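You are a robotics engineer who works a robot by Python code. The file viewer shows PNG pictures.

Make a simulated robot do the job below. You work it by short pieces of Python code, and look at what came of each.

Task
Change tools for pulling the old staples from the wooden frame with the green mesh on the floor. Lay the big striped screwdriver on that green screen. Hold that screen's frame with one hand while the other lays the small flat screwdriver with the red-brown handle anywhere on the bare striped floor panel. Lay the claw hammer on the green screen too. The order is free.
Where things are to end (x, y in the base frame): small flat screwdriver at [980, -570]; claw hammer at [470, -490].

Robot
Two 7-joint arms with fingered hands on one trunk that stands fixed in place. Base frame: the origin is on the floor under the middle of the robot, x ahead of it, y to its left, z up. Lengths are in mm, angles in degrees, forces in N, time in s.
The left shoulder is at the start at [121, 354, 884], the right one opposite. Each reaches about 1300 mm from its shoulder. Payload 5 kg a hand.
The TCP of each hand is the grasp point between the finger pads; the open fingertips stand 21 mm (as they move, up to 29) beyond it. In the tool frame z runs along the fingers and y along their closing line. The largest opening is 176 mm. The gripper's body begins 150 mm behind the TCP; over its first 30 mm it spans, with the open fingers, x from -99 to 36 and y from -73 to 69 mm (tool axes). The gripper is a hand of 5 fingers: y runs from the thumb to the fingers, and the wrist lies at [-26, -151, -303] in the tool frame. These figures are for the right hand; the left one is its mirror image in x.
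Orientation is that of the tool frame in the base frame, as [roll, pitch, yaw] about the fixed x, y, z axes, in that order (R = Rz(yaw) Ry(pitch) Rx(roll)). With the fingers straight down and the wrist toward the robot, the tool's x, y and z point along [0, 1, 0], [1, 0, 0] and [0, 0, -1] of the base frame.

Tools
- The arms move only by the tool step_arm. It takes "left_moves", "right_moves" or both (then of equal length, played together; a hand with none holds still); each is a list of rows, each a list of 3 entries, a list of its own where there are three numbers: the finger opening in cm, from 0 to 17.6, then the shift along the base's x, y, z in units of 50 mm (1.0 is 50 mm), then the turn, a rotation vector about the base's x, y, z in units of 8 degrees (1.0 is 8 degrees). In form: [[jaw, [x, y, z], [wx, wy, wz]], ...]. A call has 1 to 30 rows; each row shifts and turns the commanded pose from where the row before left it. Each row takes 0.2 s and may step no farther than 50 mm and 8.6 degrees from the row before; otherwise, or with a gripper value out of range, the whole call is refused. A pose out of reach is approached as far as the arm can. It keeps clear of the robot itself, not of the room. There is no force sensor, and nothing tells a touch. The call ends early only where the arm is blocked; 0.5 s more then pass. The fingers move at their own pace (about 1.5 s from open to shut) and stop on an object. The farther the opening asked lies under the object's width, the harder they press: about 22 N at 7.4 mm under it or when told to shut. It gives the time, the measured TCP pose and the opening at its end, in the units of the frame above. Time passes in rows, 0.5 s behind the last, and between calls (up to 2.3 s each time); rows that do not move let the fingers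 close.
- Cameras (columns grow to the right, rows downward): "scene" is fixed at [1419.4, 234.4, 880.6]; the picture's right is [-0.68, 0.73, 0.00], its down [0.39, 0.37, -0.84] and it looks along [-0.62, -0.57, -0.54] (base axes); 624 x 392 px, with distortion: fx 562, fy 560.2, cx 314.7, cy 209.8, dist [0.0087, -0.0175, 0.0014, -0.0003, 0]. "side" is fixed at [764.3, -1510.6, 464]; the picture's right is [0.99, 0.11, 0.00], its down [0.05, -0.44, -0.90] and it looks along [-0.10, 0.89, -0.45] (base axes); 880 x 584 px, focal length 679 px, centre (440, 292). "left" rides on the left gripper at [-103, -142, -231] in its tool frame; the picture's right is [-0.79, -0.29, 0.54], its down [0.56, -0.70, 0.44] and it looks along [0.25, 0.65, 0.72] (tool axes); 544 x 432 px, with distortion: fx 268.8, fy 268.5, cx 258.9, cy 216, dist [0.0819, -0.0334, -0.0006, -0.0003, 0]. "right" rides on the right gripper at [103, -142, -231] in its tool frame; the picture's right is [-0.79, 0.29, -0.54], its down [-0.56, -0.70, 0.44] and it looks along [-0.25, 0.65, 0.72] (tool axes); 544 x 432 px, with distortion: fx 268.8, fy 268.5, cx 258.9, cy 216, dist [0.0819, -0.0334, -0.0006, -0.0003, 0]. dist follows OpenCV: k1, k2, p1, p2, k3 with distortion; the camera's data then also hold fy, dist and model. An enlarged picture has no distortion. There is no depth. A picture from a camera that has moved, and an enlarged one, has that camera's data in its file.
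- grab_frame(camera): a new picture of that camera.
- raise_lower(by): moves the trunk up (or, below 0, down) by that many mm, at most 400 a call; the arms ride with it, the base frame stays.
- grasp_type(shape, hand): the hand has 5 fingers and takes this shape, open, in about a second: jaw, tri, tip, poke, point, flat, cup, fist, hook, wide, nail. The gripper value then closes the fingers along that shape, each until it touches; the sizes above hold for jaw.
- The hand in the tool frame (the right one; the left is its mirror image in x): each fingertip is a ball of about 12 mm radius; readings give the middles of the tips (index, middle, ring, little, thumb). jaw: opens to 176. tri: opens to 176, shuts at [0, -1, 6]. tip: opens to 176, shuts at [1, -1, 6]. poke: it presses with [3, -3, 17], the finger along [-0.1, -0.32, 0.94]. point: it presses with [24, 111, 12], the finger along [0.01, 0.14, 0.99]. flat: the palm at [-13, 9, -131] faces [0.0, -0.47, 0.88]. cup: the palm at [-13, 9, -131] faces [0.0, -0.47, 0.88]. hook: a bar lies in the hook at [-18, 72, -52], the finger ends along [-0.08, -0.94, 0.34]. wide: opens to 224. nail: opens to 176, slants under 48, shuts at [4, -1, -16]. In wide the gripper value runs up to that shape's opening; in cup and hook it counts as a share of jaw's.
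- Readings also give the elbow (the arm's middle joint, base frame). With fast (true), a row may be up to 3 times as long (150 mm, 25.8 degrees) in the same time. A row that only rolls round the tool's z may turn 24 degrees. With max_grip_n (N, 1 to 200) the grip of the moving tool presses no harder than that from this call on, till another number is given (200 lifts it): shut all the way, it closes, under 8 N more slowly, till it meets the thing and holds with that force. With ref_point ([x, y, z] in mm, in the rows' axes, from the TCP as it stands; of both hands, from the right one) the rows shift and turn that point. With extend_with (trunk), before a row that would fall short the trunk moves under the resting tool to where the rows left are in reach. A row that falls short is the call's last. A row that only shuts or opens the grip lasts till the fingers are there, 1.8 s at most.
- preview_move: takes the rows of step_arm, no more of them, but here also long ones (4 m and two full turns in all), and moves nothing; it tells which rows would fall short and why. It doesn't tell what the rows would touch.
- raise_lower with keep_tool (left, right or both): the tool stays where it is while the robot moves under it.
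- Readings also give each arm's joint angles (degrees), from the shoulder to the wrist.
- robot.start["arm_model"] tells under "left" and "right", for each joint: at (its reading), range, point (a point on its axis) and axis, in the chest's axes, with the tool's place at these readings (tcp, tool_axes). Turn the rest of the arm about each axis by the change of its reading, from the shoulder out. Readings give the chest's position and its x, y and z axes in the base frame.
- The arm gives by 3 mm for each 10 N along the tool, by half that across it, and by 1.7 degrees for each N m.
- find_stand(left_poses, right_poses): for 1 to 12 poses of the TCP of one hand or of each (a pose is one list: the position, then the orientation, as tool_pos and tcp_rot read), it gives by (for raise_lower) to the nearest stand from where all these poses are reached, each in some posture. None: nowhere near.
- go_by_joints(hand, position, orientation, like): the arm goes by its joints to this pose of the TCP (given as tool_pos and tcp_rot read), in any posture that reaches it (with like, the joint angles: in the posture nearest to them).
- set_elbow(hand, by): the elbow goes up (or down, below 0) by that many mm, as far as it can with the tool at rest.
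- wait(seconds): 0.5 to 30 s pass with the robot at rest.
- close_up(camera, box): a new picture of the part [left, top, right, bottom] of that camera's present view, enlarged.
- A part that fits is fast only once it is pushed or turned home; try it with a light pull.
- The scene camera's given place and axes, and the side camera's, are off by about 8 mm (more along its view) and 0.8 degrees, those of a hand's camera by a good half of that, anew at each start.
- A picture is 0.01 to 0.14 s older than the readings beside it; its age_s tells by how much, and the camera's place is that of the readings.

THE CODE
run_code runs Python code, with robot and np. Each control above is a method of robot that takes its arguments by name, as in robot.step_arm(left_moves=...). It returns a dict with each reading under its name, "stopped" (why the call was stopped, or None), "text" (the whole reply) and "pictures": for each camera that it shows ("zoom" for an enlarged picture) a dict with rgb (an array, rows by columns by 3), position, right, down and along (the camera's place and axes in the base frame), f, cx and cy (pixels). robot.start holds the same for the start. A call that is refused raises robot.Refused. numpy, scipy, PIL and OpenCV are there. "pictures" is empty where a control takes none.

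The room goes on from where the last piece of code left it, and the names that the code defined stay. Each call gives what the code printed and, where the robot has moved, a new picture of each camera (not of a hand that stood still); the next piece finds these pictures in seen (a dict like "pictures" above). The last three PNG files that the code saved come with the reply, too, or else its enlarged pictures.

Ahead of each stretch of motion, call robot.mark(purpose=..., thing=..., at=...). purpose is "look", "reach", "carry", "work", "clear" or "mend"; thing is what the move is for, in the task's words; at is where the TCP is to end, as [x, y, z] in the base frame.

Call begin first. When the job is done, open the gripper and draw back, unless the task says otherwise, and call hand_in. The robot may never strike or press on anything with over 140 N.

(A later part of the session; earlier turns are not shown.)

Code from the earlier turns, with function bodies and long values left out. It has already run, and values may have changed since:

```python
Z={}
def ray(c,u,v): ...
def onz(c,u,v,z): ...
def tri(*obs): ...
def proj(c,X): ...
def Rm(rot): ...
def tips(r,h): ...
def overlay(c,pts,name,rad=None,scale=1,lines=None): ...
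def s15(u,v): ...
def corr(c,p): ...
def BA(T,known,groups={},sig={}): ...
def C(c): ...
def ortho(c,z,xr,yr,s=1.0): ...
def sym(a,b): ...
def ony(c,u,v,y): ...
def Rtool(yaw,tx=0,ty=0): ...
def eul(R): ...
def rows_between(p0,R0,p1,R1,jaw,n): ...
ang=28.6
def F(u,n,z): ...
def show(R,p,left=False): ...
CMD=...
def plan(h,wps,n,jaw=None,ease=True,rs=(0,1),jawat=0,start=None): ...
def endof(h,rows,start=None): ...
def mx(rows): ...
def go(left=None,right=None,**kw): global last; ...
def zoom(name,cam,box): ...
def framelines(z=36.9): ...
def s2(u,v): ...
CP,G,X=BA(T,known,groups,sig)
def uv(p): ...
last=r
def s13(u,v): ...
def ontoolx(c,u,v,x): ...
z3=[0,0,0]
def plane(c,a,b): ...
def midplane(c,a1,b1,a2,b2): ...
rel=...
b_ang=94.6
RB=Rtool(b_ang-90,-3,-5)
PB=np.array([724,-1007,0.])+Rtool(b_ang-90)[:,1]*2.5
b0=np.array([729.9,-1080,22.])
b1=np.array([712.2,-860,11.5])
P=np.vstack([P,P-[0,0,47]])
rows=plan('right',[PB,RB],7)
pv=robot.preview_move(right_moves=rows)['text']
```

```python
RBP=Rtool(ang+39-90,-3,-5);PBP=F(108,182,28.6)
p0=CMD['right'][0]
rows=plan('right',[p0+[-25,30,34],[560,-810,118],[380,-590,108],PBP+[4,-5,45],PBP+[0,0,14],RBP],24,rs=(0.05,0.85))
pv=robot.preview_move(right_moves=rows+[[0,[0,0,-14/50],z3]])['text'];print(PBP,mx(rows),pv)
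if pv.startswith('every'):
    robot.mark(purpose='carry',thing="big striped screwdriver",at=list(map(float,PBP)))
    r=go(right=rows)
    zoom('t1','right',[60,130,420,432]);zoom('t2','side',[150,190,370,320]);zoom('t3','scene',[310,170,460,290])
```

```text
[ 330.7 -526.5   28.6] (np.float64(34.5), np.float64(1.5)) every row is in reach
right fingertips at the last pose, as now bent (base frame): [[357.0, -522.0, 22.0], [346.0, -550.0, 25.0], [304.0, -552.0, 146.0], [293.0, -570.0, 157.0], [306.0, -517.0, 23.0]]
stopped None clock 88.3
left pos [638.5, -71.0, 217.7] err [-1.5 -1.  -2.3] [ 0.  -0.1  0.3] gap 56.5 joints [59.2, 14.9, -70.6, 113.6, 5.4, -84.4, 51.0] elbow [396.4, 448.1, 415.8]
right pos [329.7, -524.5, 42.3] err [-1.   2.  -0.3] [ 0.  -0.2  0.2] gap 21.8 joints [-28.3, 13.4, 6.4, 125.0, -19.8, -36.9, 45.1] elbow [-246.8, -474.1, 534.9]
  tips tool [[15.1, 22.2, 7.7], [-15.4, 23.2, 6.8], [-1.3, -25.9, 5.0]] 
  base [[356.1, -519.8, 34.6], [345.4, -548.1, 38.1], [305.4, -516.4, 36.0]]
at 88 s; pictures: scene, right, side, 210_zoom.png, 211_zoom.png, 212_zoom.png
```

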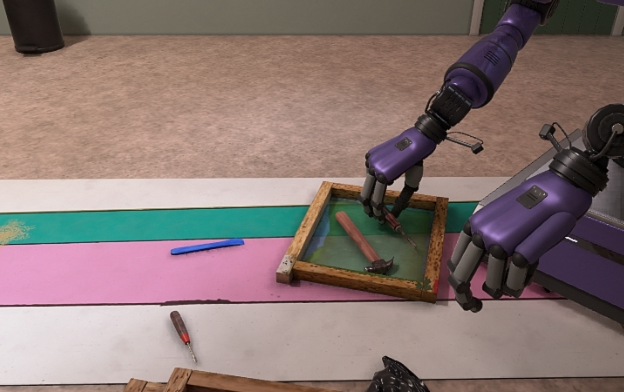

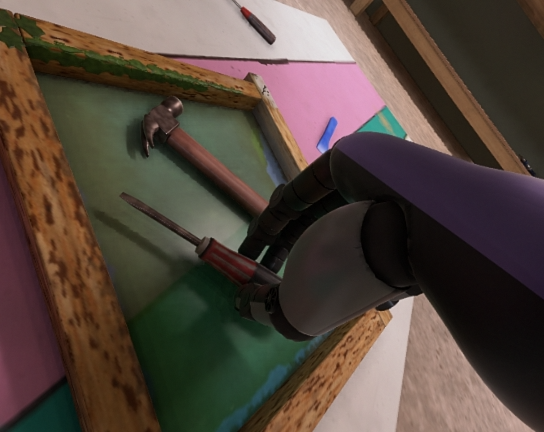

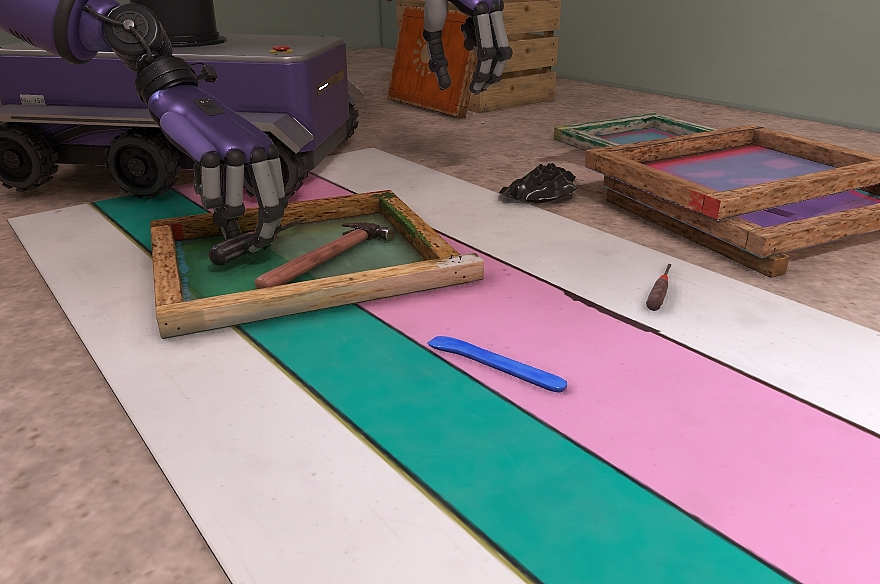

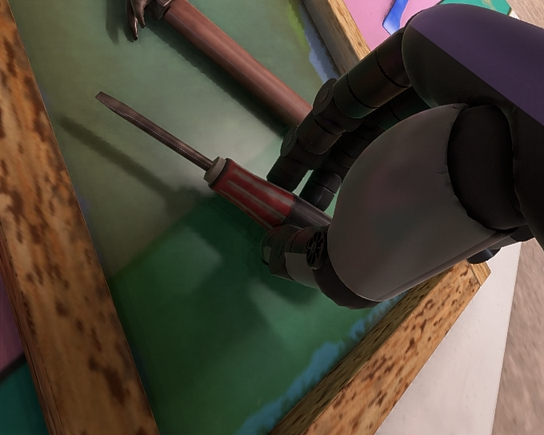

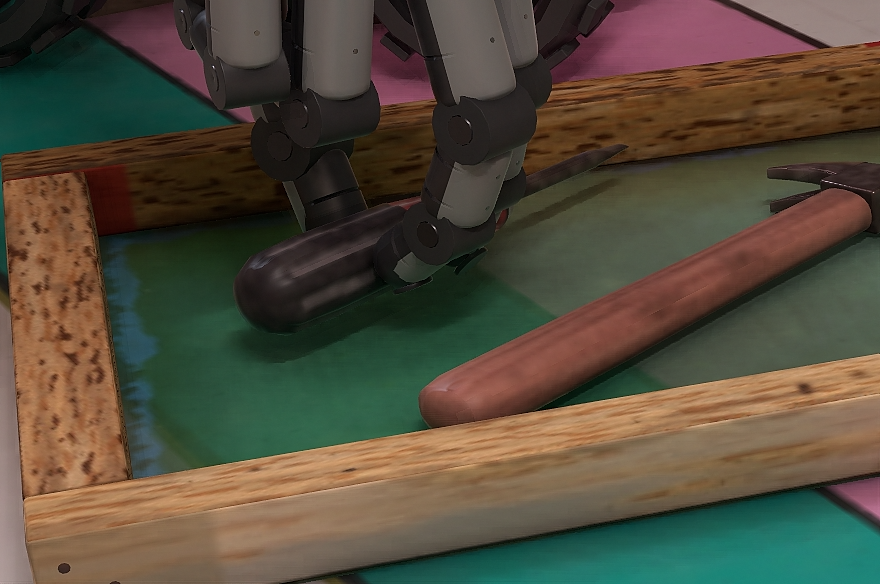

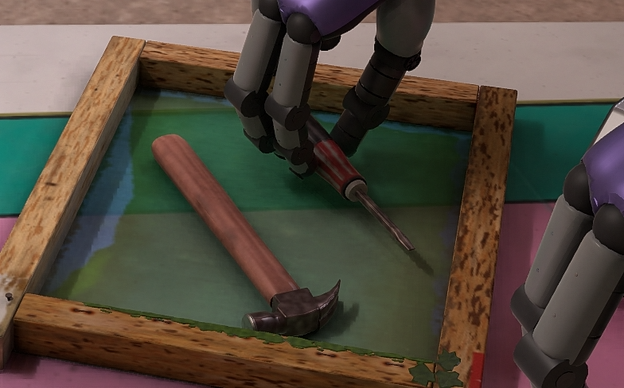

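```python
r=go(right=[[0,[0,0,d/50],z3] for d in(-5,-4.5,-3,-1.5)]+[[0,z3,z3]])
p0=CMD['right'][0]
rel=[[5.2,z3,z3],[5.2,[0,0,4/50],z3],[5.2,[0,0,12/50],z3],[5.2,[0,0,22/50],z3]]
s_=endof('right',rel)
mv=plan('right',[p0+[15,-8,85],[480,-600,230],Rtool(-15)],11,start=s_,jaw=12,jawat=3,ease=False)
mv[-1][1]=[x*0.5 for x in mv[-1][1]]
pv=robot.preview_move(right_moves=rel+mv)['text'];print(mx(mv),pv)
if pv.startswith('every'):
    robot.mark(purpose='clear',thing="big striped screwdriver",at=list(map(float,endof('right',rel+mv)[0])))
    r=go(right=rel+mv)
    zoom('f1','side',[140,170,500,350]);zoom('f2','scene',[265,165,465,310]);zoom('f3','side',[400,240,720,420])
```

```text
stopped None clock 89.4
left pos [638.5, -71.1, 217.8] err [-1.5 -1.1 -2.2] [ 0.  -0.1  0.3] gap 56.5 joints [59.2, 14.9, -70.6, 113.6, 5.4, -84.4, 51.0] elbow [401.1, 449.4, 416.2]
right pos [330.6, -525.0, 28.7] err [-0.1  1.5  0.1] [ 0.1 -0.1  0.2] gap 21.9 joints [-27.4, 13.1, 6.2, 123.2, -20.2, -35.8, 45.1] elbow [-242.4, -472.2, 528.8]
  tips tool [[15.1, 22.2, 7.7], [-15.4, 23.2, 6.8], [-1.3, -25.9, 5.0]] 
  base [[357.0, -520.3, 20.9], [346.3, -548.6, 24.5], [306.3, -516.9, 22.4]]
(np.float64(24.4), np.float64(0.9)) every row is in reach
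right fingertips at the last pose, as now bent (base frame): [[494.0, -586.0, 219.0], [487.0, -615.0, 219.0], [450.0, -635.0, 340.0], [442.0, -655.0, 350.0], [443.0, -589.0, 221.0]]
stopped None clock 93.8
left pos [638.5, -71.0, 217.7] err [-1.5 -1.  -2.3] [ 0.  -0.1  0.3] gap 56.5 joints [59.3, 14.9, -70.5, 113.7, 5.3, -84.6, 51.0] elbow [401.1, 449.4, 416.2]
right pos [468.5, -596.0, 226.5] err [-0.7 -1.2  0.8] [0.  0.1 0. ] gap 117.4 joints [-26.3, 43.4, 22.5, 137.7, 18.9, -54.4, 42.8] elbow [-129.8, -706.2, 598.1]
  tips tool [[14.6, 71.8, 7.0], [-15.3, 72.4, 7.1], [0.4, -74.0, 5.1]] 
  base [[541.6, -600.5, 219.4], [534.5, -629.5, 219.3], [397.1, -576.5, 221.5]]
at 94 s; pictures: scene, right, side, 217_zoom.png, 218_zoom.png, 219_zoom.png
```

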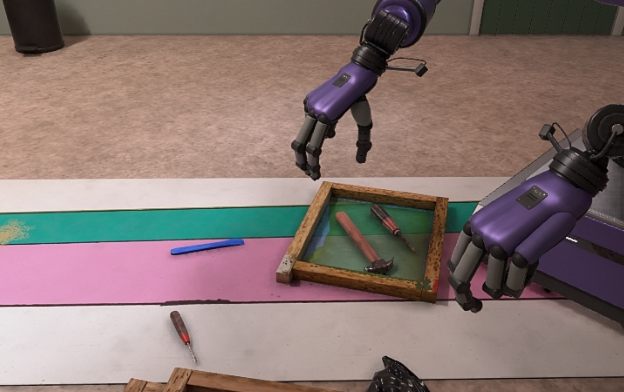

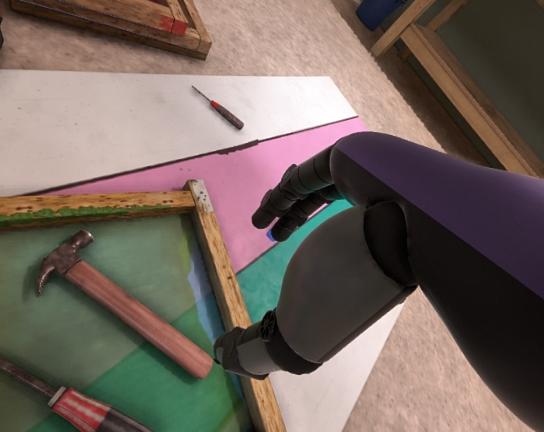

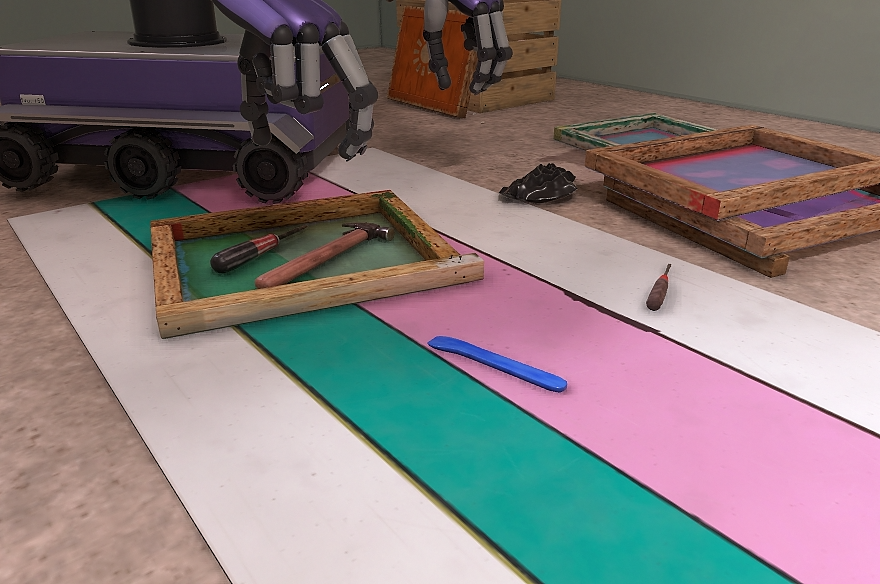

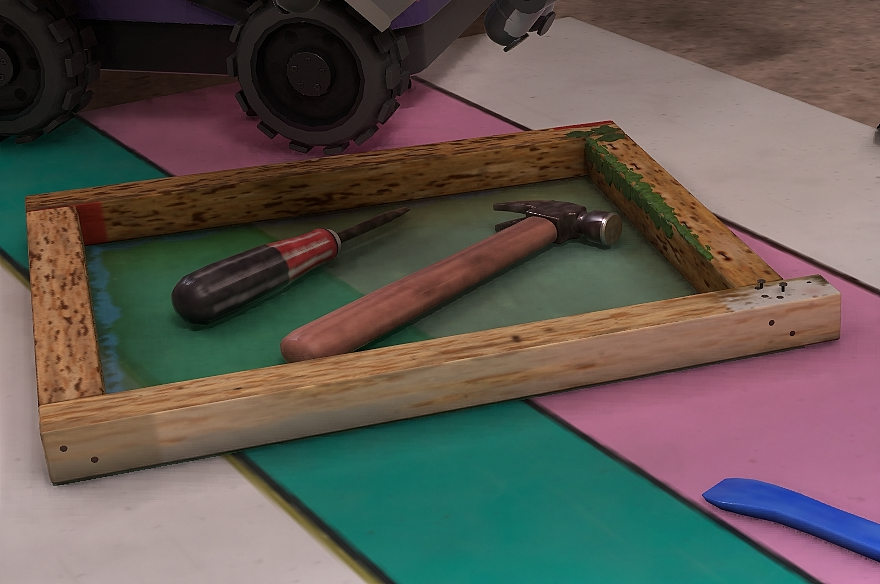

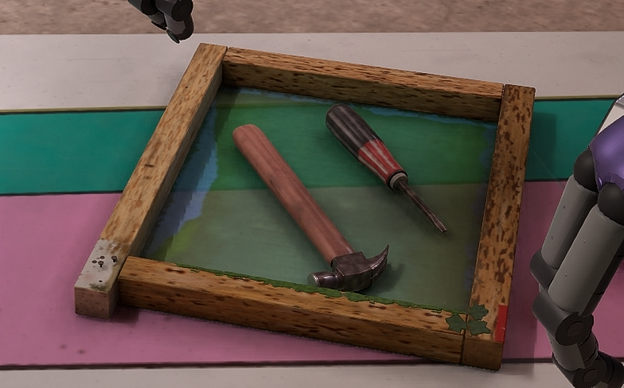

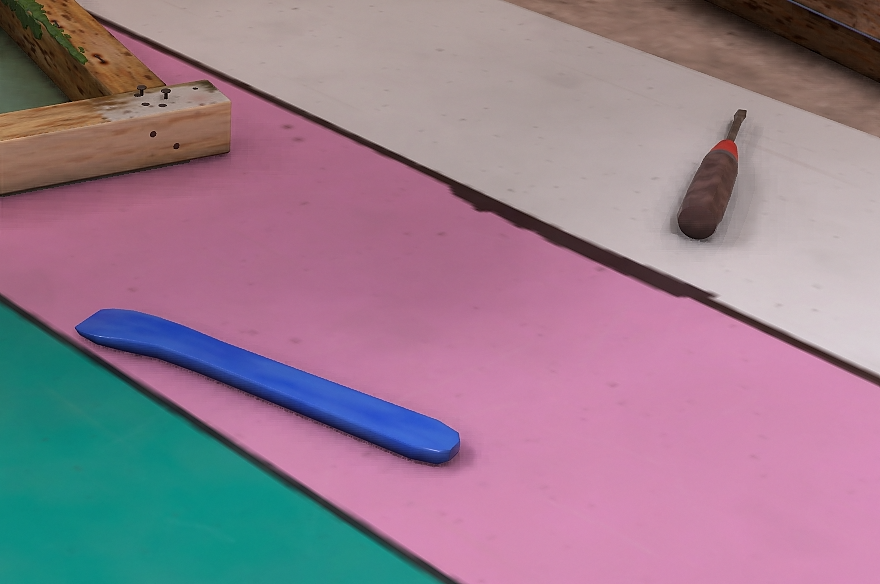

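```python
hb=tri((C(Z['f1']),297,348),(C(Z['f2']),245,132))[0];ht=onz(C(Z['f2']),358,288,17)
print('hammer butt',hb,'head end',ht,'middle',(hb+ht)/2,'off',np.linalg.norm(((hb+ht)/2)[:2]-[470,-490]))
sb=onz(C(Z['f3']),696,222,13.5);st_=onz(C(Z['f3']),742,110,12)
print('small',sb,st_,(sb+st_)/2)
print('big tip',tri((C(Z['f1']),409,210),(C(Z['f2']),444,231))[0])
print('frame A now',tri((C(Z['f1']),840,291),(C(Z['f2']),75,287))[0],'was',X['frame cornerA top (white, outer +x-y)'])
print('blue end now',onz(C(Z['f3']),458,446,10.5),'was',X['blue end1'])
```

```text
hammer butt [ 395.9 -640.6   19.7] head end [ 521.5 -391.5   17. ] middle [ 458.7 -516.    18.3] off 28.340881999956917
small [ 960.9 -635.2   13.5] [1009.8 -488.2   12. ] [ 985.4 -561.7   12.8]
big tip [ 388.2 -388.8   12.4]
frame A now [ 718.7 -560.6   37.9] was [ 718.7 -561.9   36.9]
blue end now [ 831.8 -844.8   10.5] was [ 831.5 -843.3   10.5]
at 94 s; pictures: none, as the robot has not moved
```

Request:
hand_in()

```text
Handed in.
```

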